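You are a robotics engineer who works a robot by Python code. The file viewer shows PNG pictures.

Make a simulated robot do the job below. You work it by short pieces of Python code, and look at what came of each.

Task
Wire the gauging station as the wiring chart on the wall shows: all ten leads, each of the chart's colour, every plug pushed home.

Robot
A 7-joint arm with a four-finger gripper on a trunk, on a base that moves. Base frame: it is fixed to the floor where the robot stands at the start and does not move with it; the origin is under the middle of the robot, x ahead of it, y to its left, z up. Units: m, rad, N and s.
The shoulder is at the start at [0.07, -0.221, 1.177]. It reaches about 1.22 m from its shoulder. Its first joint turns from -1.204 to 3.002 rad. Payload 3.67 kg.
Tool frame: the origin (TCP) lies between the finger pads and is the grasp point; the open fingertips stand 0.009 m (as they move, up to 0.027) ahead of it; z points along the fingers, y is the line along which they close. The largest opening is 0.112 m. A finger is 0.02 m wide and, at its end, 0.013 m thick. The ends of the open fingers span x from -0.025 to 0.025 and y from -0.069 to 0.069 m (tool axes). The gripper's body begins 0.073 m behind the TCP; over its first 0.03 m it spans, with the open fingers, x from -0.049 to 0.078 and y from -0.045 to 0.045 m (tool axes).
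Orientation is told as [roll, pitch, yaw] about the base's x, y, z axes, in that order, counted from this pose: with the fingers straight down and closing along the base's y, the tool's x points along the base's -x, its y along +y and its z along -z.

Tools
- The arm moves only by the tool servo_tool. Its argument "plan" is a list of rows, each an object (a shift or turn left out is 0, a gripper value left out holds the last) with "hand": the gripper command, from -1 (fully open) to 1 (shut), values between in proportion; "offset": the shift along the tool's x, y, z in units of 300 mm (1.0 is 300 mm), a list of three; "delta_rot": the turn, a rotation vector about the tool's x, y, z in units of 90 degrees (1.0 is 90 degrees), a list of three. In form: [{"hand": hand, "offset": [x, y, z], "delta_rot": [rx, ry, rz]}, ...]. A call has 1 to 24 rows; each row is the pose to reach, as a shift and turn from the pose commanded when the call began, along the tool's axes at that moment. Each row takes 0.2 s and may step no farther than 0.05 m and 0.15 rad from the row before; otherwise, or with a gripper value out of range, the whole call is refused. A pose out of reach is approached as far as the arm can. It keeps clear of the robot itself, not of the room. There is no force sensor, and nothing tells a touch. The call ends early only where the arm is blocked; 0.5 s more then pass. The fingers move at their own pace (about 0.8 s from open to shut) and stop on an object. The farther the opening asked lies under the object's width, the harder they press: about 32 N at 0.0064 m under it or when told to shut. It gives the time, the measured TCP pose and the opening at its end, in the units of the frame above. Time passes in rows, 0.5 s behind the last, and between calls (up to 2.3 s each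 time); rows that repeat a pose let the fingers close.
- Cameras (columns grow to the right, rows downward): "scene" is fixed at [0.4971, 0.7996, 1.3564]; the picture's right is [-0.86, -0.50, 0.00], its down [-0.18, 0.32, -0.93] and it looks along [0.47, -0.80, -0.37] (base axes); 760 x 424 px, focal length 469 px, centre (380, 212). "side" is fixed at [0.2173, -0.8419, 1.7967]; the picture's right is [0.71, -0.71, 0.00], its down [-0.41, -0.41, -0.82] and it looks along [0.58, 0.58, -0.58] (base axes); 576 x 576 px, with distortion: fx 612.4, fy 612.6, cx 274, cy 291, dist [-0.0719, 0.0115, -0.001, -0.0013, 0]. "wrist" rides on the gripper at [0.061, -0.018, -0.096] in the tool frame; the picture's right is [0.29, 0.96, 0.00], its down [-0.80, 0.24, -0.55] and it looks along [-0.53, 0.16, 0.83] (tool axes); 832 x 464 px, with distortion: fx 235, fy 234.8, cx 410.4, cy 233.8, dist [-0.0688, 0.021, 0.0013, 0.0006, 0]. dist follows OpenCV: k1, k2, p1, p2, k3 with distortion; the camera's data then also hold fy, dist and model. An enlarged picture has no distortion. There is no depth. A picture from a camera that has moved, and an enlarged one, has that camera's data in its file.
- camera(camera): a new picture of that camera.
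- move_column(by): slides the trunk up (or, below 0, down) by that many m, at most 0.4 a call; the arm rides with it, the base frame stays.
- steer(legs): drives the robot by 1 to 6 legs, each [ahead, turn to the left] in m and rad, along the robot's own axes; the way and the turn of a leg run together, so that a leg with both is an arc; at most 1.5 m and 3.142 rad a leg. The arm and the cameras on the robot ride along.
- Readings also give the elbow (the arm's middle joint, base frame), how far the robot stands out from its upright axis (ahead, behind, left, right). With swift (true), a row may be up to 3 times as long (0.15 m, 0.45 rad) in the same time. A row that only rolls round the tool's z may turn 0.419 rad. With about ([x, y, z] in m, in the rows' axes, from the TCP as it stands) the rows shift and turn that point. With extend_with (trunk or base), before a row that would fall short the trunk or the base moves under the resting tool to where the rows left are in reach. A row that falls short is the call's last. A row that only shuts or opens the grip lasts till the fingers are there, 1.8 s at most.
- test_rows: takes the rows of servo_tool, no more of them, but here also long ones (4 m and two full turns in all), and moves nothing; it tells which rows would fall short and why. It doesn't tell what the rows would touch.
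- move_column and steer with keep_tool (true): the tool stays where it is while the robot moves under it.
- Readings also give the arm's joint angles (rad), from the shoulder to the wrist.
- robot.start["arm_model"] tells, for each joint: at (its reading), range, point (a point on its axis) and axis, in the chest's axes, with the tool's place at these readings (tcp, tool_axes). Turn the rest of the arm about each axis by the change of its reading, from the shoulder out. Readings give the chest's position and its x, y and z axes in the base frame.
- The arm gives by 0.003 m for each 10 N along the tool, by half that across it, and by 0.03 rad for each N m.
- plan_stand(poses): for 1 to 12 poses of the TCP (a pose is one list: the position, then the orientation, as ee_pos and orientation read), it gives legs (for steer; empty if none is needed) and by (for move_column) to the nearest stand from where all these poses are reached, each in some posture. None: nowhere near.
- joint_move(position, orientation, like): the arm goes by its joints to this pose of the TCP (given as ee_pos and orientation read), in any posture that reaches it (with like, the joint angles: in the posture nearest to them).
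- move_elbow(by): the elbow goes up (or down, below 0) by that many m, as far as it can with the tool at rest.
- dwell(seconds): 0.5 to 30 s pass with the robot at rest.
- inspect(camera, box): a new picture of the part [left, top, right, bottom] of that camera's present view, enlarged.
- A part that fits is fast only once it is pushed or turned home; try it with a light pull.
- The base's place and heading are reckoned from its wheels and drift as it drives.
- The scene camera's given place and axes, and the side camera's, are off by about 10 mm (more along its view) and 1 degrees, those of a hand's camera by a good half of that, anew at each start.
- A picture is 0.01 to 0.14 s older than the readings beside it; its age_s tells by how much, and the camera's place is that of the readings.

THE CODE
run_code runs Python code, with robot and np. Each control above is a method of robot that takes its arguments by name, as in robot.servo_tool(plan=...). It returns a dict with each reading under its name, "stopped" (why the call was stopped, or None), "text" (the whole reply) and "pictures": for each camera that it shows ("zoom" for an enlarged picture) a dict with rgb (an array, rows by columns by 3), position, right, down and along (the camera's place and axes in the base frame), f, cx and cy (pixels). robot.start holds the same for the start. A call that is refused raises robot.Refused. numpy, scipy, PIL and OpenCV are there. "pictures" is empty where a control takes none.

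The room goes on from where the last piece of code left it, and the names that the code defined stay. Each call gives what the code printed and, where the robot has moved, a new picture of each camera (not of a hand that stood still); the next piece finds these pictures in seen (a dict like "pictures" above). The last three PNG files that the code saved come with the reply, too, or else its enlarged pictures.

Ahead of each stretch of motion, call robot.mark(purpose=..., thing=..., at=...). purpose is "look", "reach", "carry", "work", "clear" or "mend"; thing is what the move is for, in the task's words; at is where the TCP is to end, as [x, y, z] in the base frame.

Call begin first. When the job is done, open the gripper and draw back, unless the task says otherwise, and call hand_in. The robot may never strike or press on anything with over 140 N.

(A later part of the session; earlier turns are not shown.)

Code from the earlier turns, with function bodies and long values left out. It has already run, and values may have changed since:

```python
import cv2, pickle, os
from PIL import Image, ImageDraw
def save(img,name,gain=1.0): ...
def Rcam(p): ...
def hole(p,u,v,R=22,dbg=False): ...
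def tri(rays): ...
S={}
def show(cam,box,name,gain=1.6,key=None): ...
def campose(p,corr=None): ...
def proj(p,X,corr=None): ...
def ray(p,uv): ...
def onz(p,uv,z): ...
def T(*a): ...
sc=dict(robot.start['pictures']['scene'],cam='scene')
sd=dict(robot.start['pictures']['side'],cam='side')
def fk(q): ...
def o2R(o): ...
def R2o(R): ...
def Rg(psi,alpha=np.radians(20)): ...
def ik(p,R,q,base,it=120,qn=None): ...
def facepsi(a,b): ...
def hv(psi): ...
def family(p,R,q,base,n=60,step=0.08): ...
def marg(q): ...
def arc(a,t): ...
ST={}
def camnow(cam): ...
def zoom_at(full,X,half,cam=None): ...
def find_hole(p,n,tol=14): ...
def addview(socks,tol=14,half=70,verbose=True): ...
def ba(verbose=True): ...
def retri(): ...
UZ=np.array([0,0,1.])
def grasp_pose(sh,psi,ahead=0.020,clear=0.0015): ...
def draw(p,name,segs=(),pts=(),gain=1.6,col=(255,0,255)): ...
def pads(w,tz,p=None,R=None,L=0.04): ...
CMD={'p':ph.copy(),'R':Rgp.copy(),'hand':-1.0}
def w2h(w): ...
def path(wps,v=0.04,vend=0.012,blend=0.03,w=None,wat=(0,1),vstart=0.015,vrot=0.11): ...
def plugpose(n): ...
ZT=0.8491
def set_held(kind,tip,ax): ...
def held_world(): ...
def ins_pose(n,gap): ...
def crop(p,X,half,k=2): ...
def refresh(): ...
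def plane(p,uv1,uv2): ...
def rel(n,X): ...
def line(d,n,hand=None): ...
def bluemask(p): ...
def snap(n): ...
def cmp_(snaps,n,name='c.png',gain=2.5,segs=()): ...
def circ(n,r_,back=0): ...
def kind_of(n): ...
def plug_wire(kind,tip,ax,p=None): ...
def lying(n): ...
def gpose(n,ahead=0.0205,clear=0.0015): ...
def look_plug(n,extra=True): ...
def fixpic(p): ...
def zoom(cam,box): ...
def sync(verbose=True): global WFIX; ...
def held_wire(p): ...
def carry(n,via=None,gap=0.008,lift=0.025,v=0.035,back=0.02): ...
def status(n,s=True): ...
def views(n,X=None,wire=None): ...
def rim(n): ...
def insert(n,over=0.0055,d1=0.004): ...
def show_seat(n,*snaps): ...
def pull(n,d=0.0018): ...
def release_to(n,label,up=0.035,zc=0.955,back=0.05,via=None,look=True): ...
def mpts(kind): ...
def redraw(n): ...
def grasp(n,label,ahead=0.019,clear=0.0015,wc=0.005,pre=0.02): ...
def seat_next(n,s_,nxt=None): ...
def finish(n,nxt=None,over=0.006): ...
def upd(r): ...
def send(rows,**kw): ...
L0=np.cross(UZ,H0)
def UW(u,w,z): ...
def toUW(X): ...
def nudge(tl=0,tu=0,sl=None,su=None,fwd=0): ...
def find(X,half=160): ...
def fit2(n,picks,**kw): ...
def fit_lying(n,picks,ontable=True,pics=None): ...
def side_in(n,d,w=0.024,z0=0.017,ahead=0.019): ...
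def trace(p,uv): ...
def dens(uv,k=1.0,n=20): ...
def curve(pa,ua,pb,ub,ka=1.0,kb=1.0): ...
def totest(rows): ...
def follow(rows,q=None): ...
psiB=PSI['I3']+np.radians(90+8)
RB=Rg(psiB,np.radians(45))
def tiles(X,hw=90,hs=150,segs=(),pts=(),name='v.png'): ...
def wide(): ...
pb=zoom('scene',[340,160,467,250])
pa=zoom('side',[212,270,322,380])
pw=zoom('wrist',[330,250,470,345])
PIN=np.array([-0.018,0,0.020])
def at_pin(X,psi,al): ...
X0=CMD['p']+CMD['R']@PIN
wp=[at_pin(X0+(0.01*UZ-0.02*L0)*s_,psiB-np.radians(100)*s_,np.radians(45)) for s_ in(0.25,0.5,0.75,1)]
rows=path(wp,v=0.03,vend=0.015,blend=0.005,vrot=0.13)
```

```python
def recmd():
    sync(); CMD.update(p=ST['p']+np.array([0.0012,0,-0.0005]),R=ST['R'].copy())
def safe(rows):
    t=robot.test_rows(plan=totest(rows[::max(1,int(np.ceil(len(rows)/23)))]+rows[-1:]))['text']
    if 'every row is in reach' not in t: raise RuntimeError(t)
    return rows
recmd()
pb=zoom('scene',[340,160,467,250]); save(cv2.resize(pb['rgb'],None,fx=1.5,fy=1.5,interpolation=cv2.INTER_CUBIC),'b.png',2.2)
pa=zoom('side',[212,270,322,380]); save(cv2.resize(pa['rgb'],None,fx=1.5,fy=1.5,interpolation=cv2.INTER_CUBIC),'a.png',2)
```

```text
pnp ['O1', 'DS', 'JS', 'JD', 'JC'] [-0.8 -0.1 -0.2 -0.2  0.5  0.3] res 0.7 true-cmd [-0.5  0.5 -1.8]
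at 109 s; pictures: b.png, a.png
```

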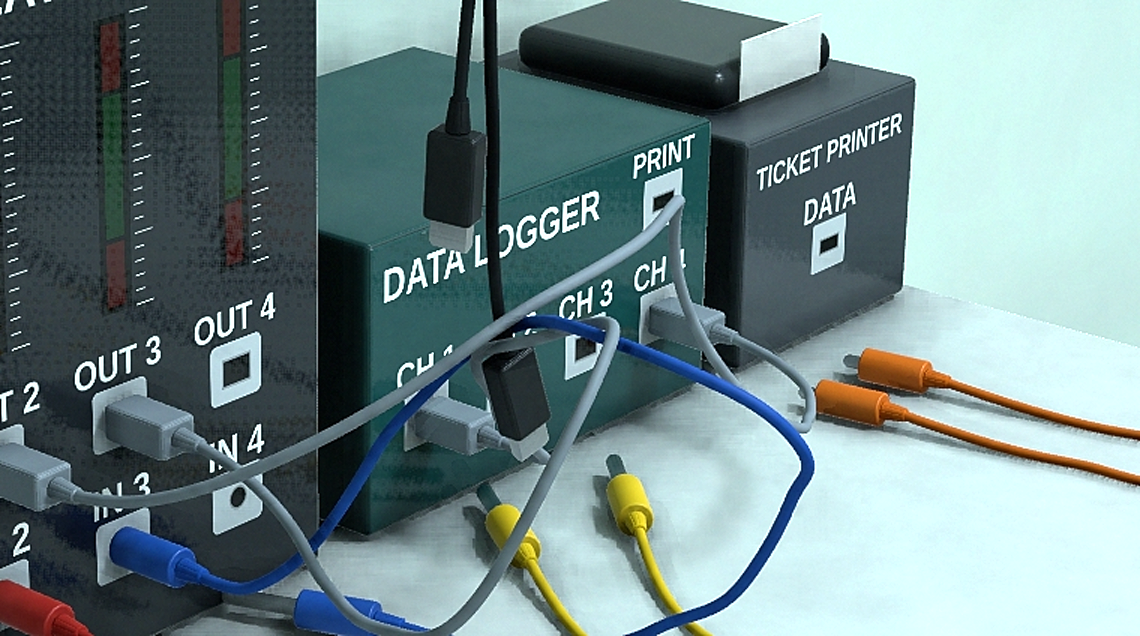

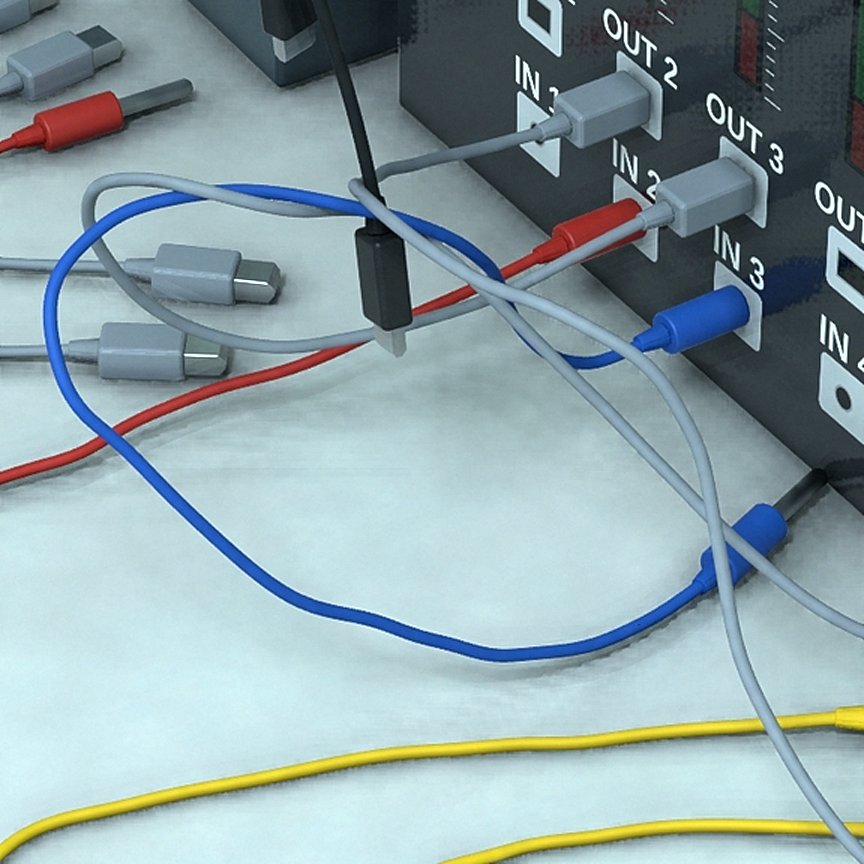

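```python
X0=CMD['p']+CMD['R']@PIN; print(toUW(X0))
wp=[at_pin(UW(0.06,0.185,1.315),np.radians(15),np.radians(45))]
rows=safe(path(wp,v=0.02,vend=0.01,vrot=0.1)); print(follow(rows))
robot.mark(purpose='mend',thing='black lead',at=wp[-1][0].tolist())
send(rows); wide()
```

```text
[0.2023 0.1894 1.3009]
(array([ 2.96, -0.07, -0.72,  1.95,  0.94, -0.49,  2.1 ]), array([0.01, 0.  , 1.66]), np.float64(0.0001))
t 111.8 w 0.0023 err [-1.8  0.6  1.5] [ 3.  3. -4.] q [ 3.  -0.1 -0.7  2.   0.9 -0.5  2.1] elz 1.685
at 112 s; pictures: scene, wrist, side, a.png
```

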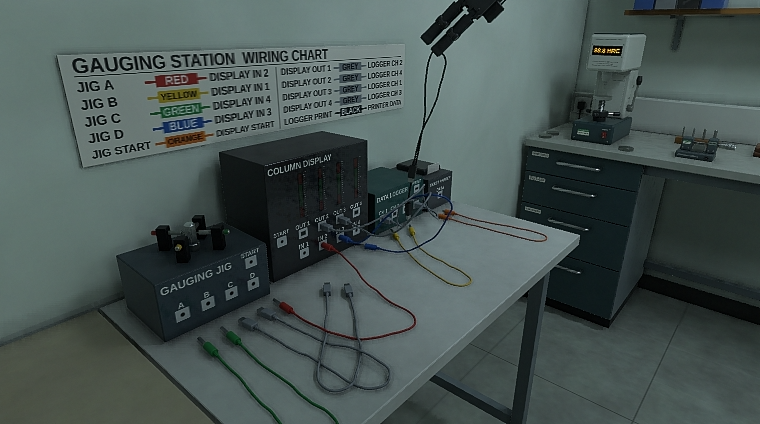

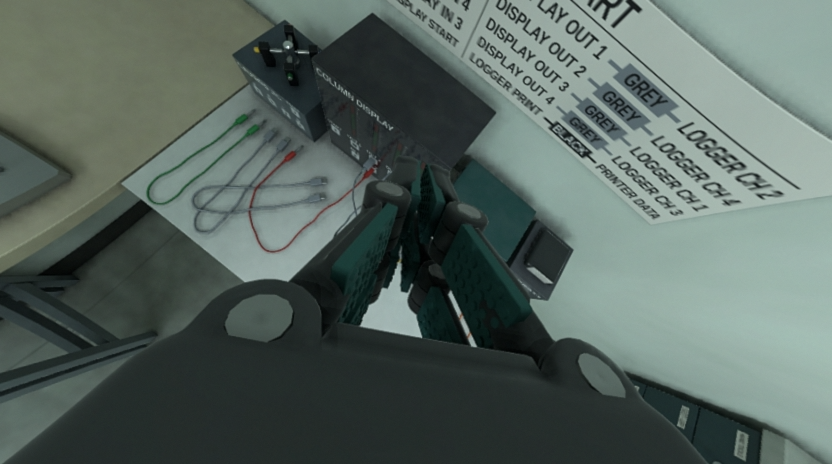

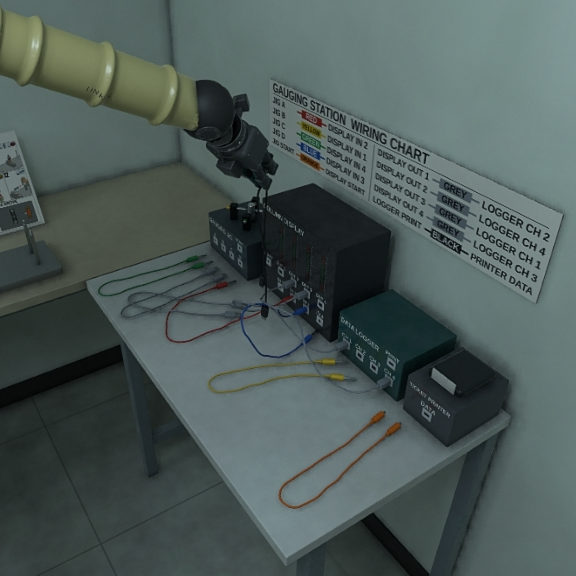

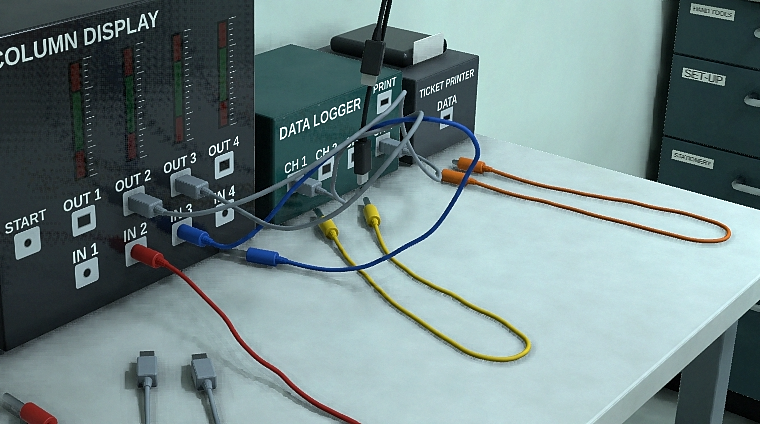

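```python
pb=zoom('scene',[360,160,487,250]); save(cv2.resize(pb['rgb'],None,fx=1.5,fy=1.5,interpolation=cv2.INTER_CUBIC),'b.png',2.2)
pa=zoom('side',[222,255,342,375]); save(cv2.resize(pa['rgb'],None,fx=1.5,fy=1.5,interpolation=cv2.INTER_CUBIC),'a.png',2)
p=zoom('scene',[380,10,507,100]); save(p['rgb'],'c.png',2)
```

```text
at 112 s; pictures: b.png, a.png, c.png
```

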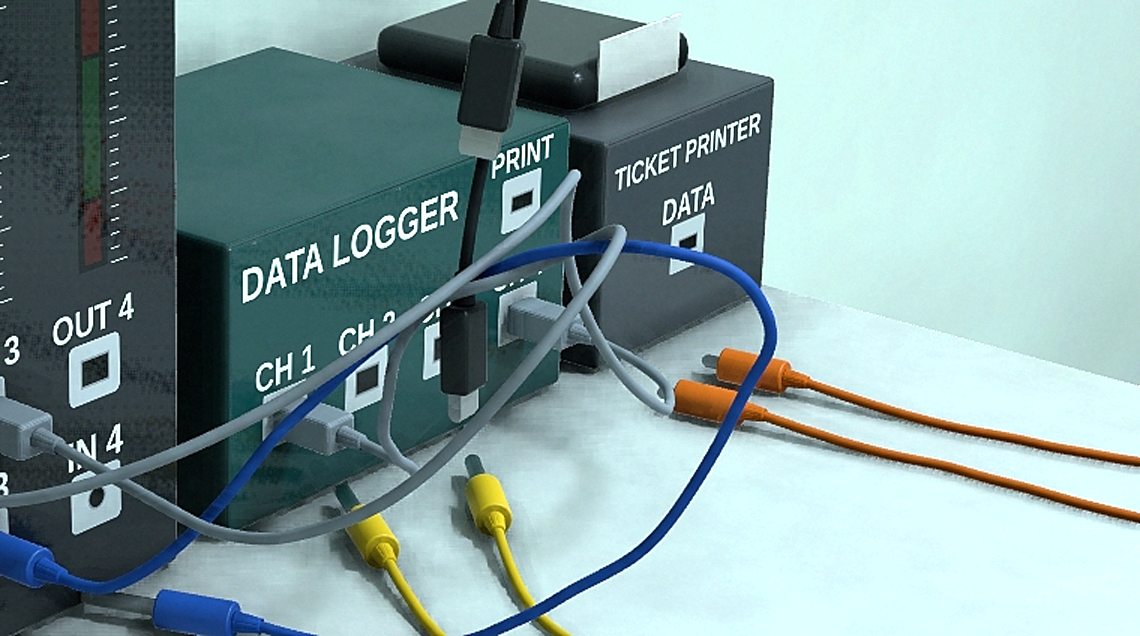

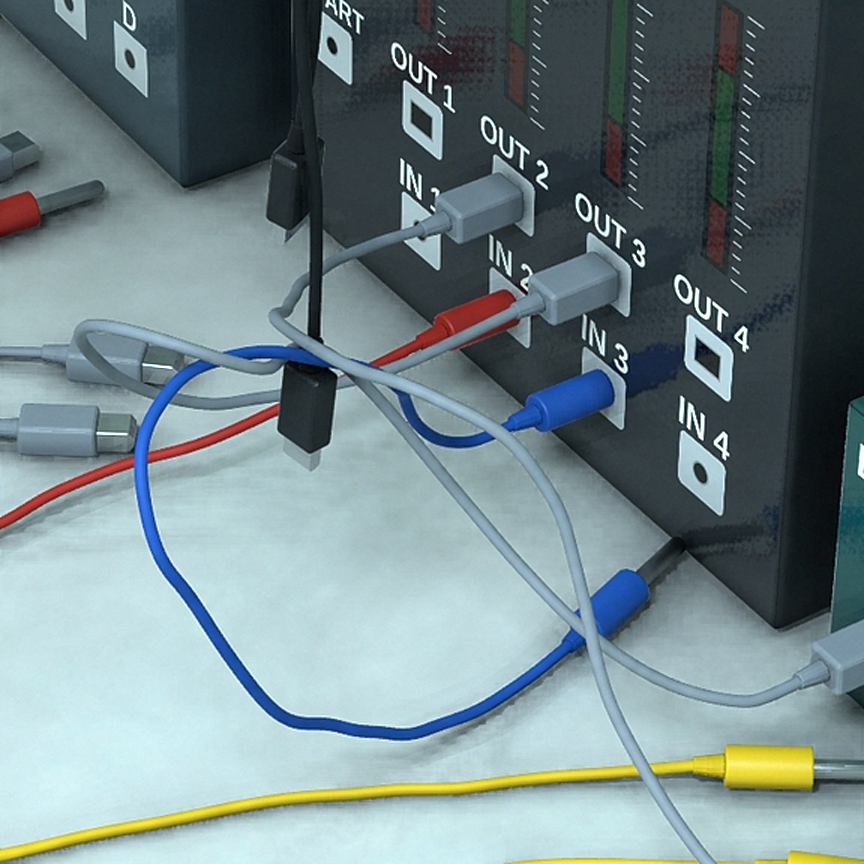

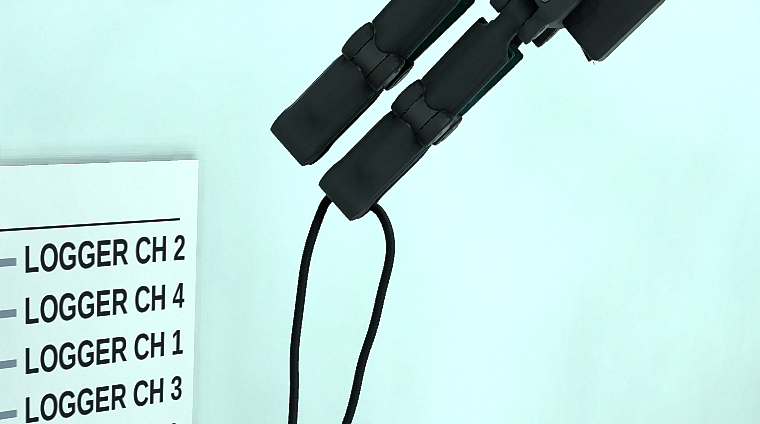

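```python
def curve(pa,ua,pb,ub,ka=1.0,kb=1.0,zmax=0.3):
    A=[ray(pa,x) for x in dens(ua,ka,6)]; B=[ray(pb,x) for x in dens(ub,kb,6)]
    oa,ob=A[0][0],B[0][0]; Da=np.array([d for _,d in A]); Db=np.array([d for _,d in B])
    N=np.cross(Da[:,None],Db[None]); E=np.abs(N@(oa-ob))/np.linalg.norm(N,axis=2)
    C=np.full((len(A)+1,len(B)+1),np.inf); C[0,0]=0
    for i in range(len(A)):
        for j in range(len(B)): C[i+1,j+1]=E[i,j]+min(C[i,j],C[i,j+1]+2e-4,C[i+1,j]+2e-4)
    i,j=len(A),len(B); out=[]
    while i>0 and j>0:
        X=tri([A[i-1],B[j-1]]); q=toUW(X); out.append([q[0],q[1],X[2]-ZT,E[i-1,j-1]])
        k=np.argmin([C[i-1,j-1],C[i-1,j],C[i,j-1]]); i,j=[(i-1,j-1),(i-1,j),(i,j-1)][k]
    return np.array(out[::-1])*1000
k=1.5
cb=curve(pa,[(510,425),(470,442),(435,438),(408,415),(398,385),(360,365),(320,357),(270,350),(220,358),(170,387),(143,440),(143,500),(165,570),(220,650),(285,718),(400,735),(480,710),(570,645)],pb,[(60,578),(100,588),(150,575),(200,528),(260,445),(330,385),(400,330),(480,275),(540,253),(620,246),(700,258),(755,290),(770,340),(745,395),(700,480),(640,552),(540,605),(450,638),(330,640),(265,625)],k,k)
cr=curve(pa,[(795,683),(745,700),(690,695),(620,660),(540,580),(450,480),(360,378),(320,362),(270,368),(200,350),(140,330),(90,325),(80,345),(110,380),(170,402),(240,402),(340,383),(440,343),(520,305)],pb,[(362,440),(395,458),(410,470),(388,440),(388,390),(400,340),(440,300),(480,285),(540,270),(590,240),(618,232),(615,260),(575,320),(510,390),(440,460),(350,520),(270,538),(200,525),(120,480),(52,445)],k,k)
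cm=curve(pa,[(425,228),(360,250),(305,282),(278,315),(320,352),(400,385),(490,425),(550,485),(575,570),(600,680),(650,790),(705,862)],pb,[(-60,492),(0,498),(100,482),(200,445),(300,398),(400,325),(500,252),(560,200),(577,177),(568,230),(585,320),(625,375),(665,408)],k,k)
print('plug rear',toUW(T((pa,np.array((310,368))/k),(pb,np.array((463,303))/k))[0])-[0,0,ZT],'cable',toUW(T((pa,np.array((316,250))/k),(pb,np.array((478,190))/k))[0])-[0,0,ZT])
im=Image.new('RGB',(900,700),'white'); d=ImageDraw.Draw(im)
def P(u,w): return (450-(u-100)*2.2,30+w*2.2)
for c,col in((cb,'blue'),(cr,'green'),(cm,'red')):
    d.line([P(a[0],a[1]) for a in c],fill=col,width=3)
    for a in c[::10]: d.text(P(a[0],a[1]),'%d'%a[2],fill=col)
q=toUW(T((pa,np.array((310,368))/k),(pb,np.array((463,303))/k))[0])*1000; x,y=P(q[0],q[1]); d.ellipse([x-7,y-7,x+7,y+7],fill='black')
for n in['O2','O3','I4','C1','C2']: d.text(P(toUW(S[n])[0]*1000,-5),n,fill='black')
im.save('a.png'); print([c[:,3].max().round(0) for c in(cb,cr,cm)])
```

```text
plug rear [0.1014 0.1559 0.1529] cable [0.1005 0.1564 0.1929]
[np.float64(3.0), np.float64(3.0), np.float64(2.0)]
at 112 s; pictures: a.png
```

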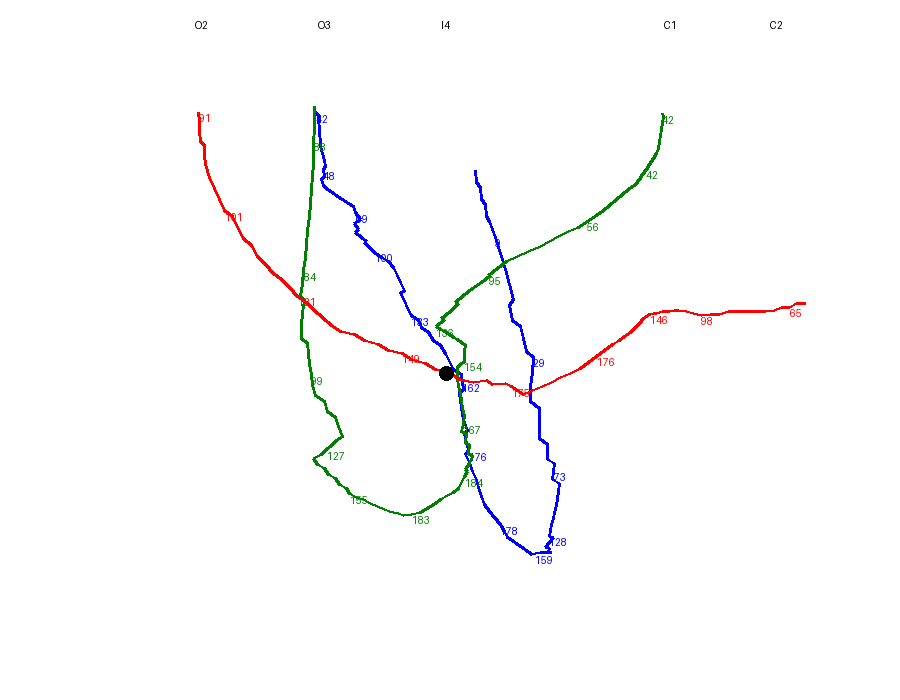

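```python
ok=None
for psi_,al_ in[(45,45),(60,45),(30,30),(60,30),(75,45)]:
    wp=[at_pin(UW(0.09,0.34,1.28),np.radians(psi_),np.radians(al_))]
    rows=path(wp,v=0.022,vend=0.012,vrot=0.1)
    t=robot.test_rows(plan=totest(rows))['text']; print(psi_,al_,follow(rows),t)
    if ok is None and 'every row' in t: ok=rows
robot.mark(purpose='mend',thing='black lead',at=ok[-1][0].tolist())
send(ok); wide()
```

```text
45 45 (array([ 2.96, -0.28, -0.87,  2.21,  1.3 , -1.  ,  1.38]), array([0.01, 0.  , 1.67]), np.float64(0.0001)) would fall short: row 8, 9 (row 8: the arm would meet the robot's body; short by 0.016 m and 0.052 rad; another posture of the arm reaches the last pose; with extend_with the robot looks for a place from which the rows are in reach)
60 45 (array([ 2.96, -0.17, -0.87,  2.15,  1.19, -1.13,  1.23]), array([0.01, 0.  , 1.68]), np.float64(0.0001)) every row is in reach
30 30 (array([ 2.96, -0.37, -0.88,  2.39,  1.79, -0.91,  1.18]), array([0.01, 0.  , 1.66]), np.float64(0.0001)) would fall short: row 5, 6, 7, 8, 9 (row 5: the arm would meet the robot's body; short by 0.012 m and 0.035 rad; another posture of the arm reaches the last pose; with extend_with the robot looks for a place from which the rows are in reach)
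60 30 (array([ 2.96, -0.12, -0.91,  2.23,  1.44, -1.23,  0.99]), array([0.01, 0.  , 1.68]), np.float64(0.0001)) every row is in reach
75 45 (array([ 2.96, -0.07, -0.84,  2.06,  1.05, -1.25,  1.1 ]), array([0.01, 0.  , 1.68]), np.float64(0.0001)) every row is in reach
t 114.3 w 0.0028 err [-1.1  1.7  1.2] [-2.  4. -6.] q [ 3.  -0.2 -0.9  2.1  1.2 -1.1  1.2] elz 1.6828
at 115 s; pictures: scene, wrist, side, a.png
```

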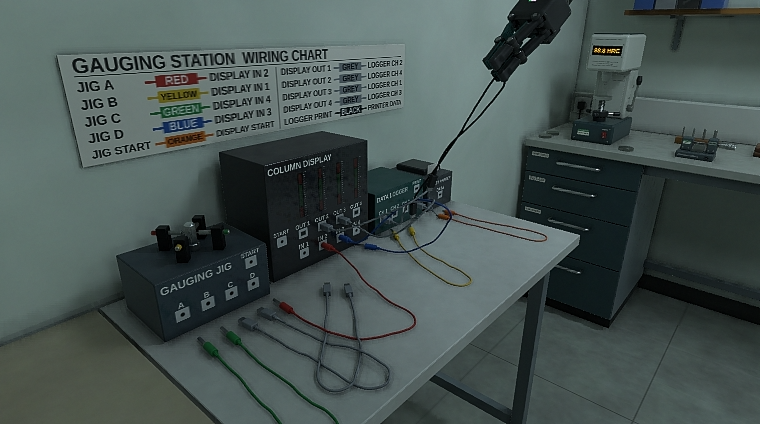

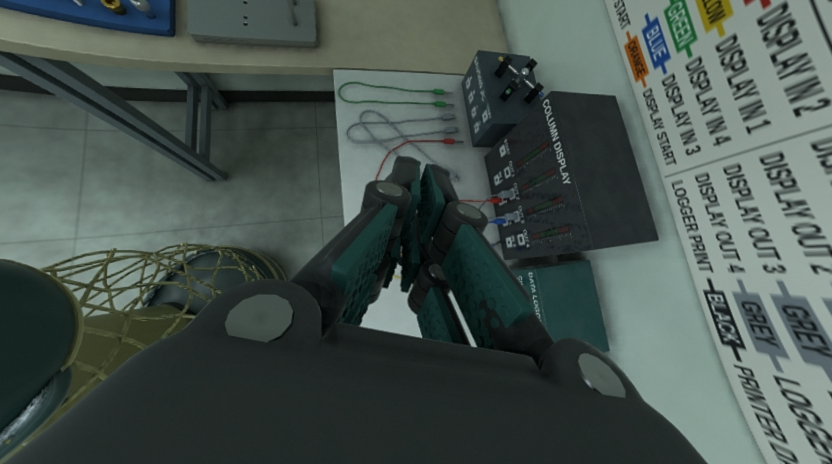

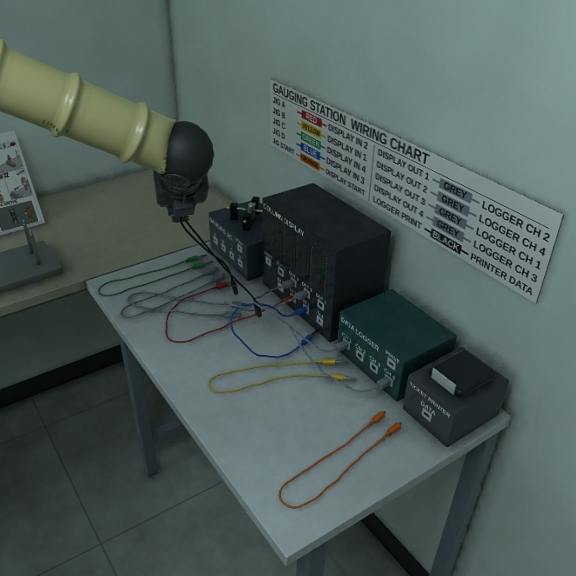

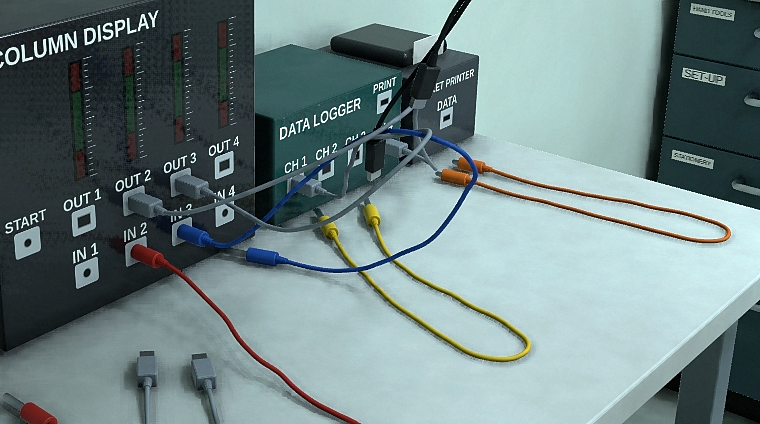

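```python
ok=None
for psi_,al_ in[(80,45),(95,45),(110,45),(70,60),(95,65)]:
    wp=[at_pin(UW(0.09,0.37,1.17),np.radians((60+psi_)/2),np.radians(al_)),at_pin(UW(0.09,0.43,1.07),np.radians(psi_),np.radians(al_))]
    rows=path(wp,v=0.022,vend=0.012,vrot=0.1)
    t=robot.test_rows(plan=totest(rows))['text']; print(psi_,al_,follow(rows),t)
    if ok is None and 'every row' in t: ok=rows
if ok:
    robot.mark(purpose='mend',thing='black lead',at=ok[-1][0].tolist())
    send(ok); wide()
```

```text
80 45 (array([ 2.92,  0.18, -0.69,  2.4 ,  1.19, -0.87,  0.62]), array([0.01, 0.  , 1.67]), np.float64(0.0001)) every row is in reach
95 45 (array([ 2.91,  0.24, -0.66,  2.31,  0.95, -0.95,  0.63]), array([0.01, 0.  , 1.66]), np.float64(0.0001)) every row is in reach
110 45 (array([ 2.88,  0.29, -0.6 ,  2.22,  0.74, -1.05,  0.61]), array([0.01, 0.  , 1.64]), np.float64(0.0)) every row is in reach
70 60 (array([ 2.91, -0.  , -0.62,  2.41,  1.14, -0.71,  0.95]), array([0.01, 0.  , 1.68]), np.float64(0.0)) every row is in reach
95 65 (array([ 2.88,  0.04, -0.58,  2.31,  0.8 , -0.81,  0.87]), array([0.01, 0.  , 1.67]), np.float64(0.0)) every row is in reach
t 118.0 w 0.0028 err [-1.7  2.4  2.1] [ 3.  9. -7.] q [ 2.7 -0.1 -0.8  2.4  1.4 -1.2  0.5] elz 1.6352
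at 119 s; pictures: scene, wrist, side, a.png
```

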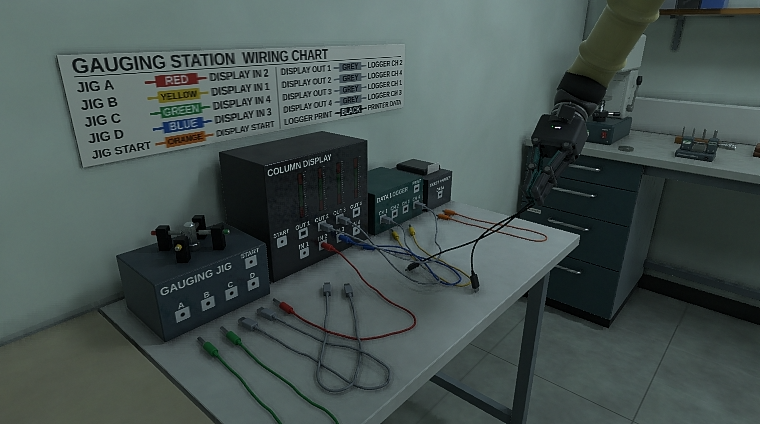

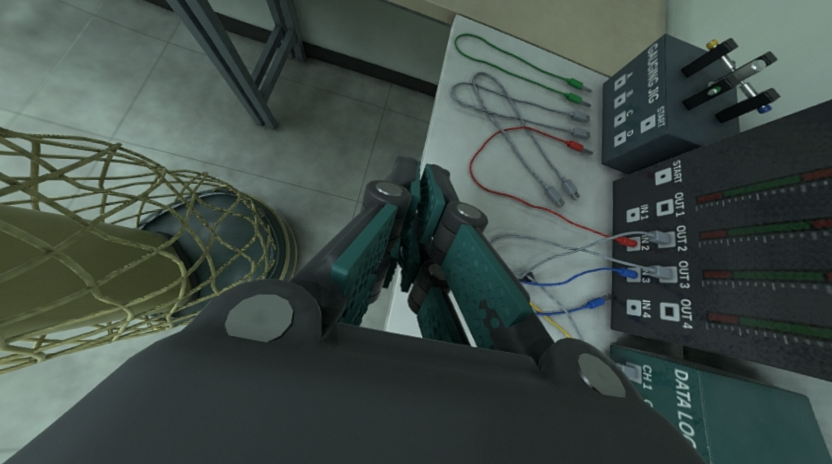

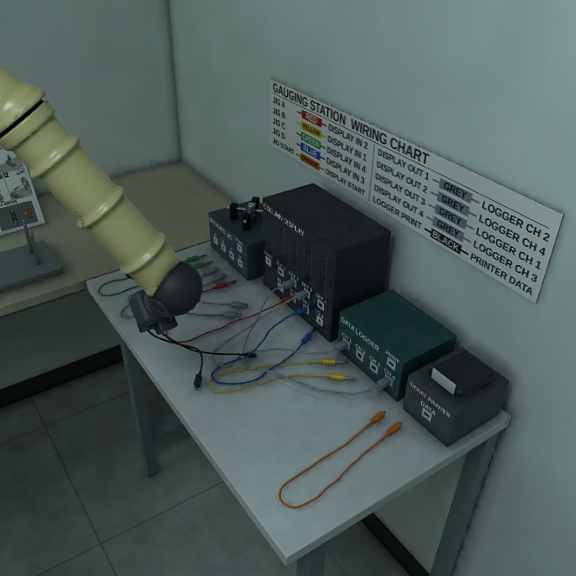

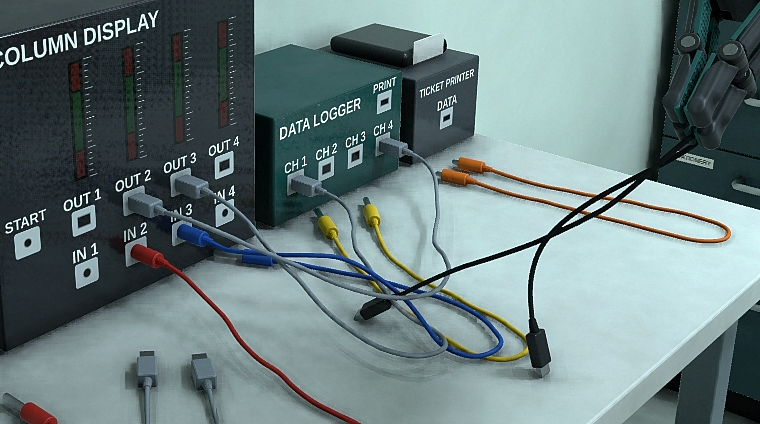

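```python
pb=zoom('scene',[375,235,502,306]); save(cv2.resize(pb['rgb'],None,fx=1.4,fy=1.4,interpolation=cv2.INTER_CUBIC),'b.png',2.2)
pa=zoom('side',[200,315,296,411]); save(cv2.resize(pa['rgb'],None,fx=1.4,fy=1.4,interpolation=cv2.INTER_CUBIC),'a.png',2)
```

```text
at 119 s; pictures: b.png, a.png
```

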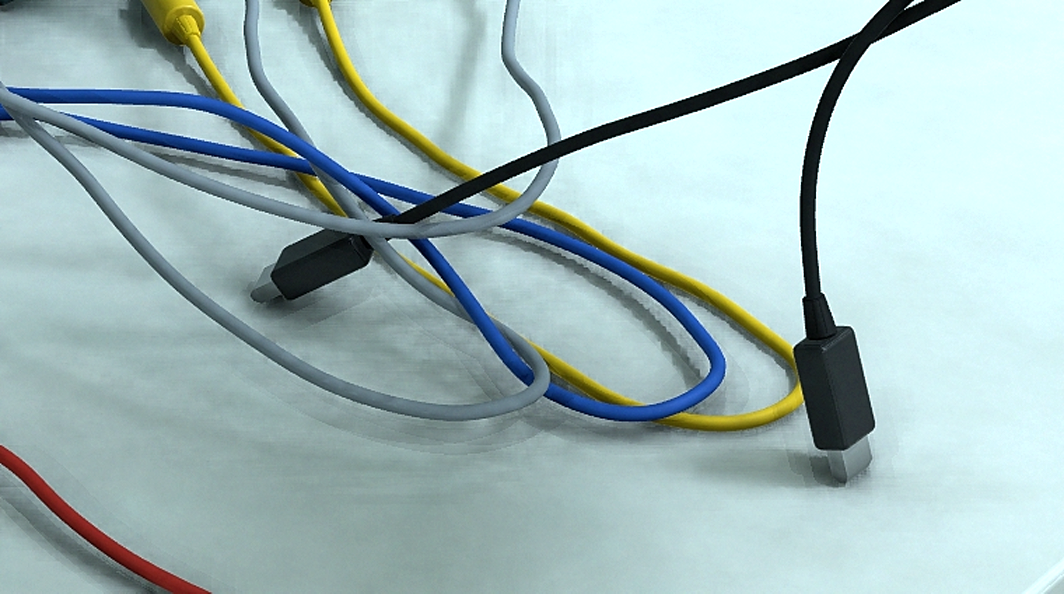

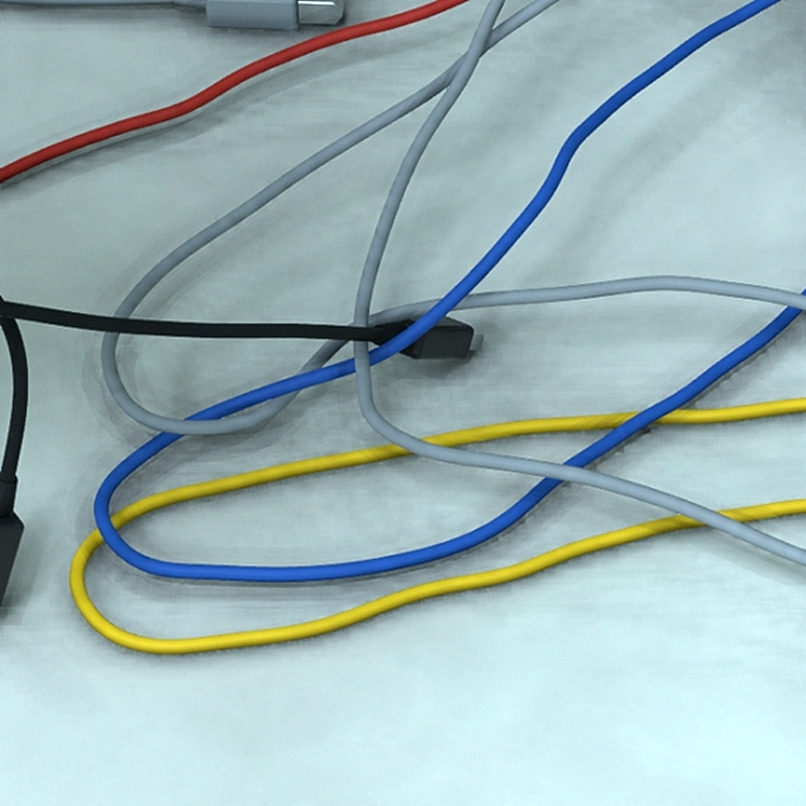

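```python
wp=[at_pin(UW(-0.02,0.41,0.99),np.radians(75),np.radians(45)),at_pin(UW(-0.135,0.365,ZT+0.035),np.radians(65),np.radians(45))]
rows=safe(path(wp,v=0.025,vend=0.01,vrot=0.1)); print(follow(rows))
robot.mark(purpose='mend',thing='black lead',at=wp[-1][0].tolist())
send(rows); wide()
p=zoom('side',[170,310,350,490]); save(p['rgb'],'b.png',1.8)
```

```text
(array([ 2.48,  0.52, -1.05,  2.24,  1.45, -1.14,  0.13]), array([0.11, 0.  , 1.51]), np.float64(0.0))
t 122.1 w 0.0028 err [-4.9  2.4  2.6] [ 3.  3. -3.] q [ 2.5  0.5 -1.1  2.3  1.4 -1.2  0.1] elz 1.5129
at 122 s; pictures: scene, wrist, side, a.png, b.png
```

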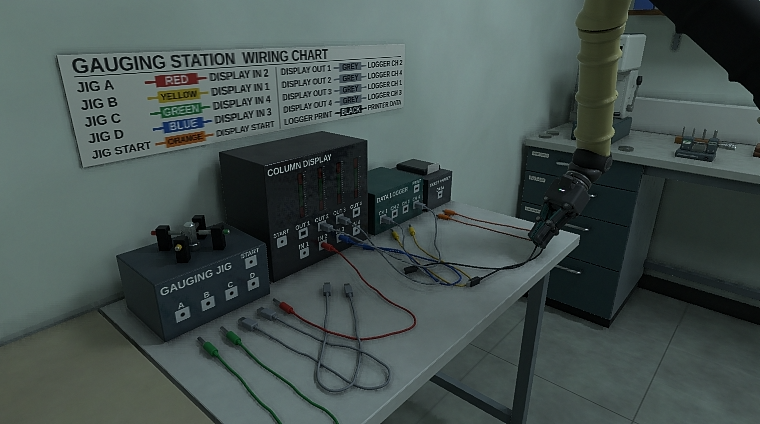

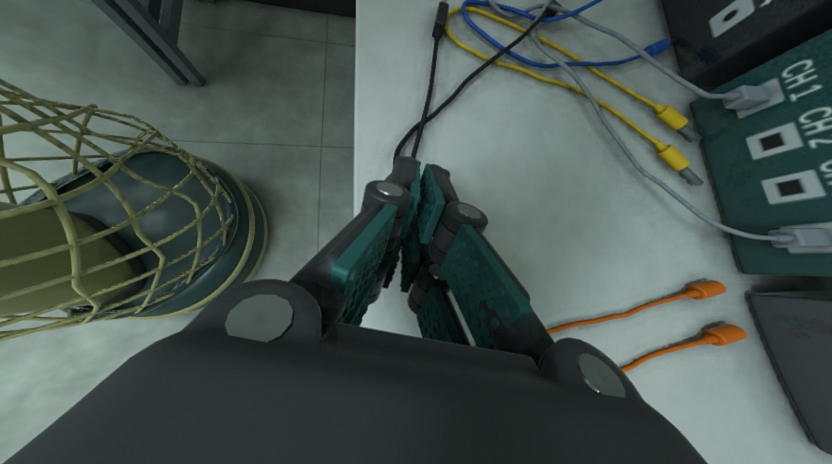

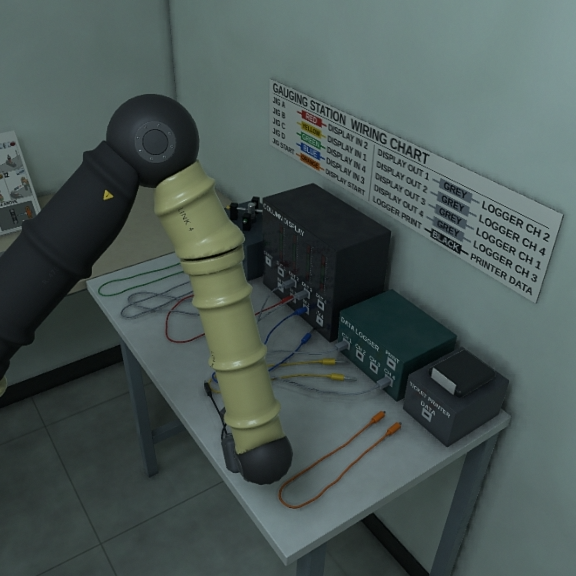

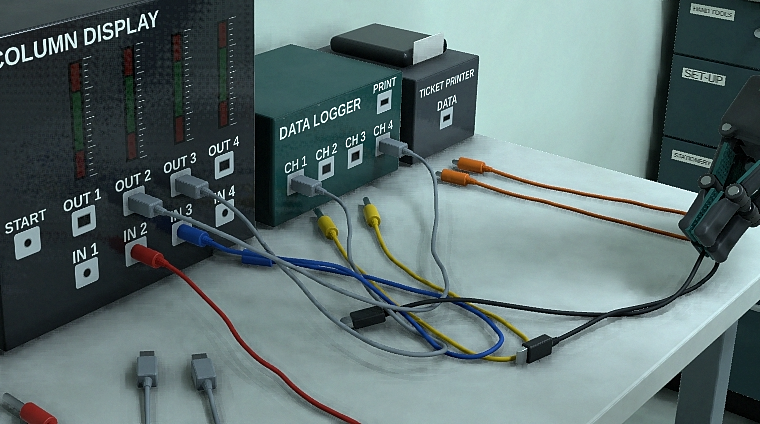

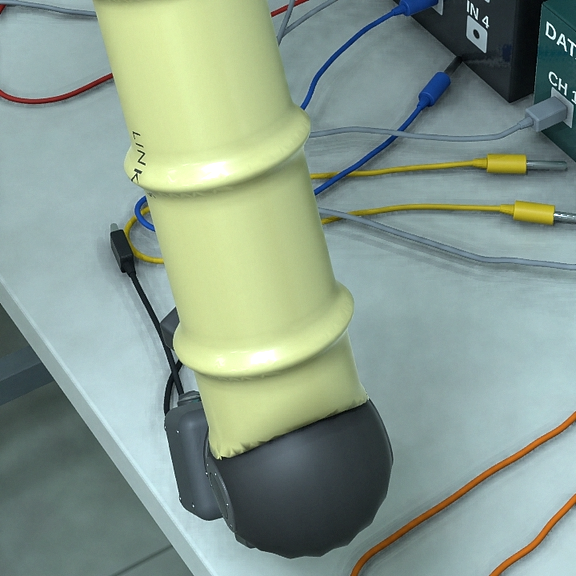

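```python
sync()
pb=zoom('scene',[375,235,502,306]); save(cv2.resize(pb['rgb'],None,fx=1.4,fy=1.4,interpolation=cv2.INTER_CUBIC),'b.png',2.2)
pw=zoom('wrist',[410,0,620,117]); save(pw['rgb'],'a.png',2)
```

```text
pnp ['I4'] [ 0.3 -0.2  0.9  0.1 -0.3 -0.2] res 0.1 true-cmd [-3.5  2.4  2.4]
at 122 s; pictures: b.png, a.png
```

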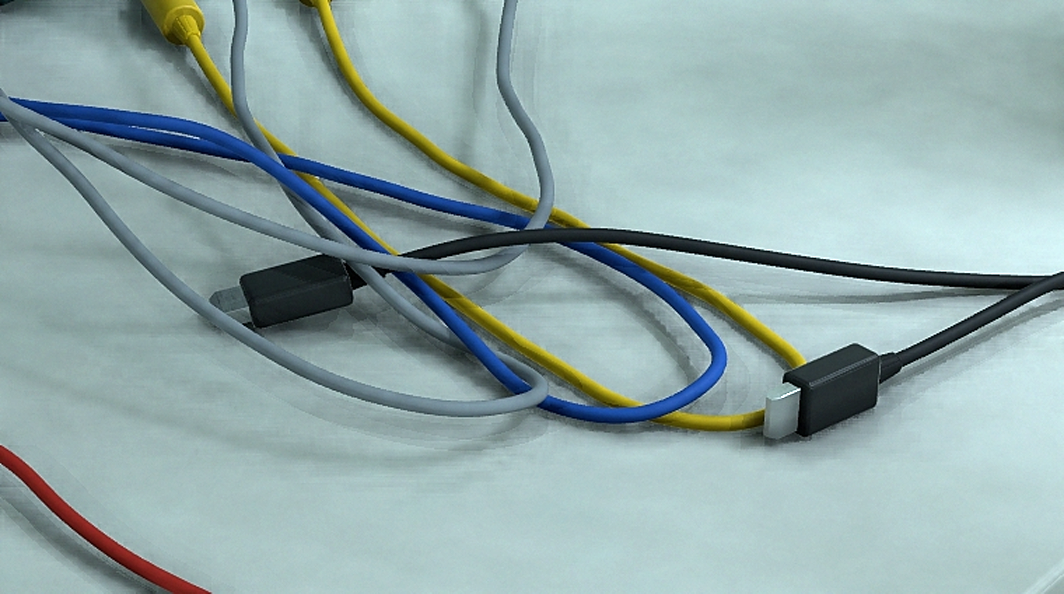

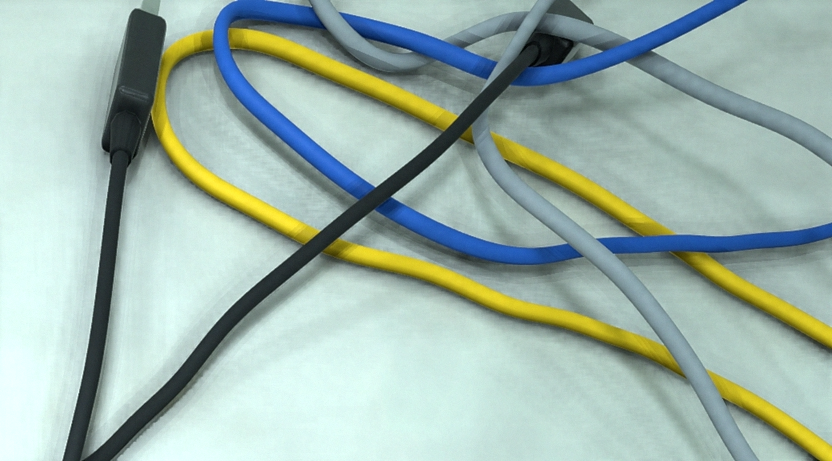

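```python
recmd()
wp=[at_pin(UW(-0.17,0.28,1.02),np.radians(55),np.radians(45)),at_pin(UW(-0.24,0.19,1.15),np.radians(45),np.radians(45))]
rows=safe(path(wp,v=0.022,vend=0.01,vrot=0.1)); print(follow(rows))
robot.mark(purpose='mend',thing='black lead',at=wp[-1][0].tolist())
send(rows); wide()
p=zoom('side',[210,280,390,460]); save(p['rgb'],'b.png',1.8)
```

```text
pnp ['I4'] [ 0.3 -0.2  0.9  0.1 -0.3 -0.2] res 0.1 true-cmd [-3.5  2.4  2.4]
(array([ 2.61,  0.31, -1.35,  1.86,  1.33, -1.34,  0.91]), array([0.27, 0.  , 1.52]), np.float64(0.0001))
t 126.1 w 0.0028 err [-0.   1.2 -0.6] [-3.  7. -1.] q [ 2.6  0.3 -1.3  1.9  1.3 -1.3  0.9] elz 1.5913
at 127 s; pictures: scene, wrist, side, a.png, b.png
```

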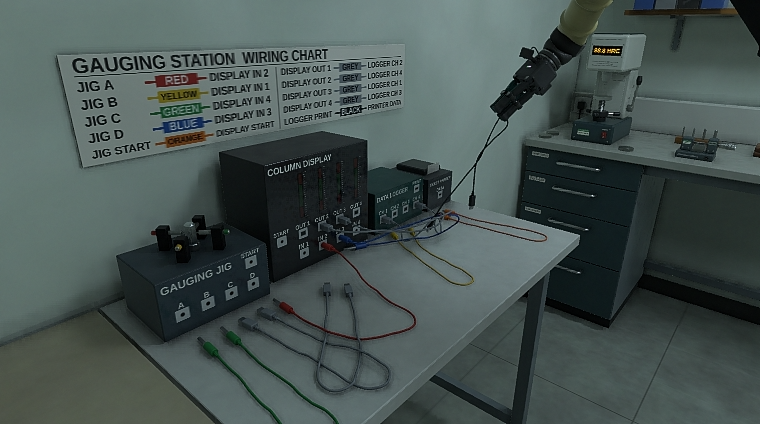

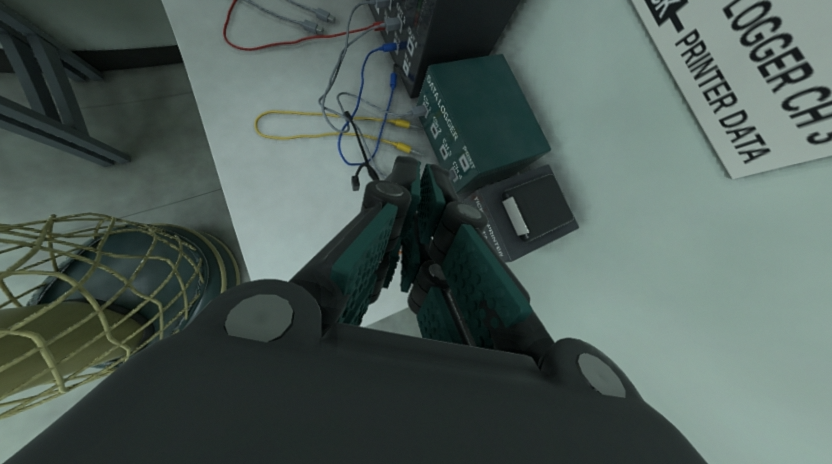

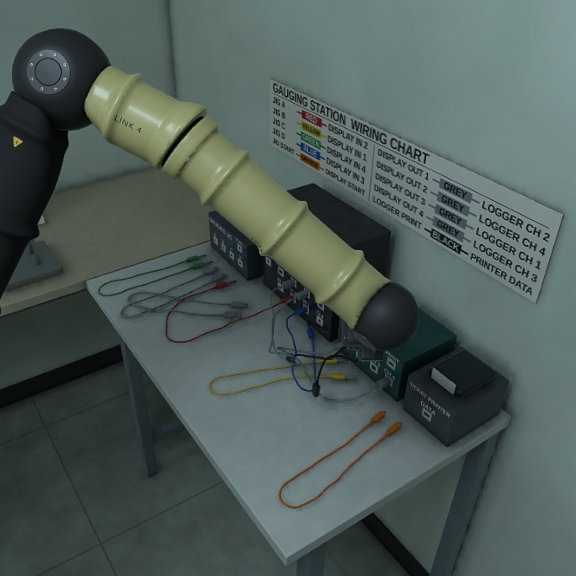

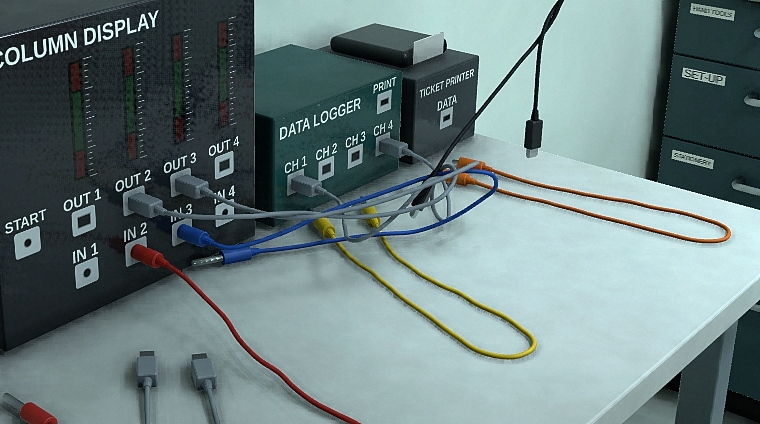

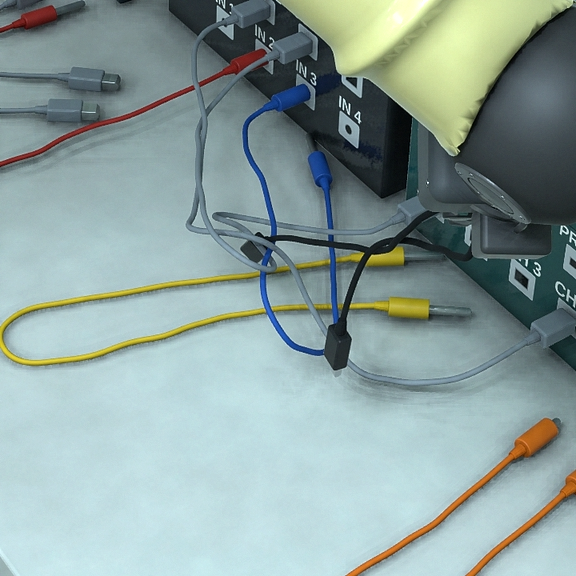

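```python
pw=zoom('wrist',[280,70,420,175]); save(pw['rgb'],'a.png',2.2)
pb=zoom('scene',[375,190,502,261]); save(pb['rgb'],'b.png',2.3)
pa=zoom('side',[250,315,346,411]); save(cv2.resize(pa['rgb'],None,fx=1.3,fy=1.3,interpolation=cv2.INTER_CUBIC),'c.png',2)
```

```text
at 130 s; pictures: a.png, b.png, c.png
```

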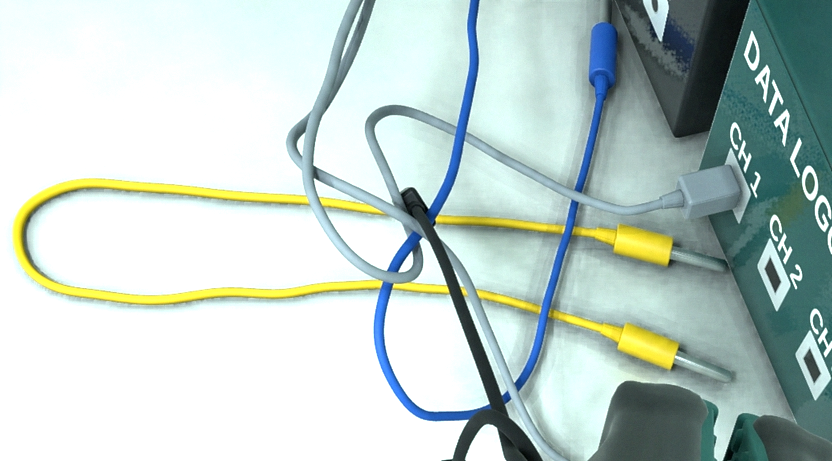

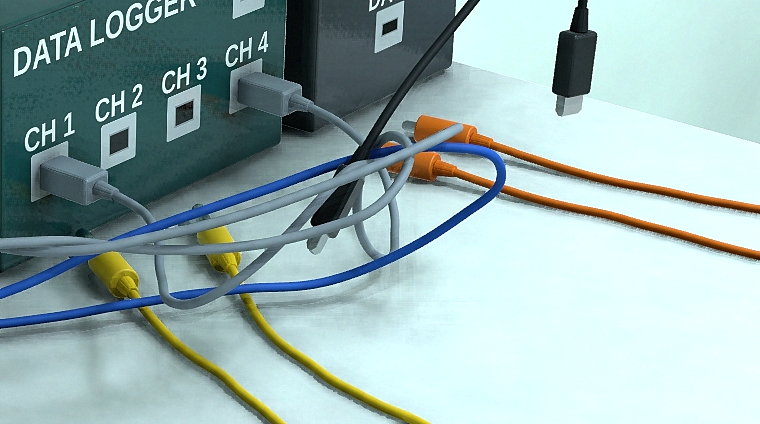

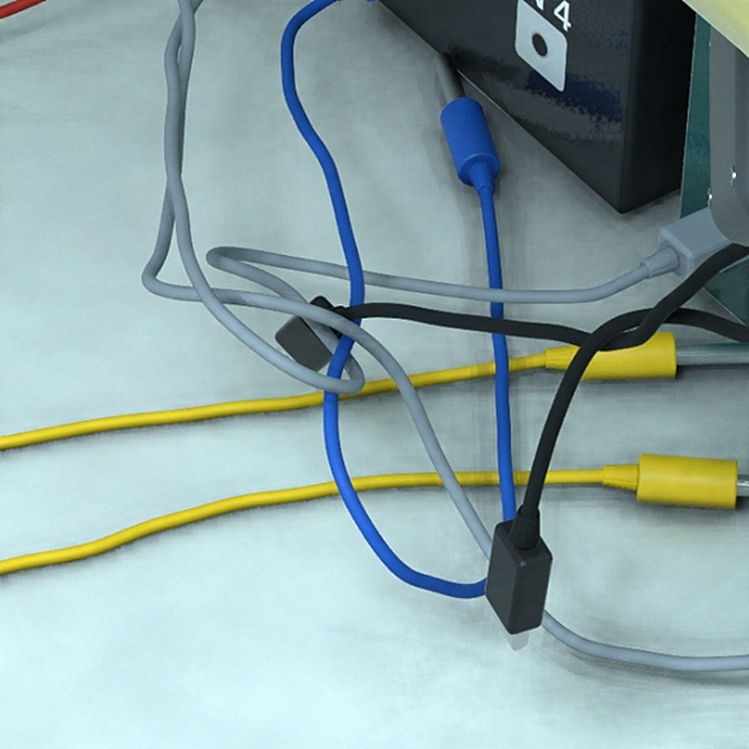

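```python
wp=[at_pin(UW(-0.34,0.17,1.17),np.radians(40),np.radians(45))]
rows=safe(path(wp,v=0.015,vend=0.01,vrot=0.1)); print(follow(rows))
robot.mark(purpose='mend',thing='black lead',at=wp[-1][0].tolist())
send(rows); sync()
X=UW(-0.06,0.17,0.94)
pw=zoom_at(ST['full'],X,80); save(pw['rgb'],'a.png',2.2)
pb=zoom_at(sc,X,80); save(pb['rgb'],'b.png',2.3)
pa=zoom_at(sd,X,60); save(pa['rgb'],'c.png',2)
```

```text
(array([ 2.64,  0.43, -1.46,  1.71,  1.3 , -1.38,  0.98]), array([0.33, 0.  , 1.58]), np.float64(0.0001))
t 131.6 w 0.0028 err [-0.6  0.3 -0.4] [-3.  3.  2.] q [ 2.6  0.4 -1.5  1.7  1.3 -1.4  1. ] elz 1.5778
  pnp ['LP', 'C3', 'C2', 'O4', 'I4'] [-0.3  1.1 -0.2 -0.2  0.3  0.9] res 1.0 true-cmd [-1.   0.4  0.1]
at 135 s; pictures: scene, wrist, side, a.png, b.png, c.png
```

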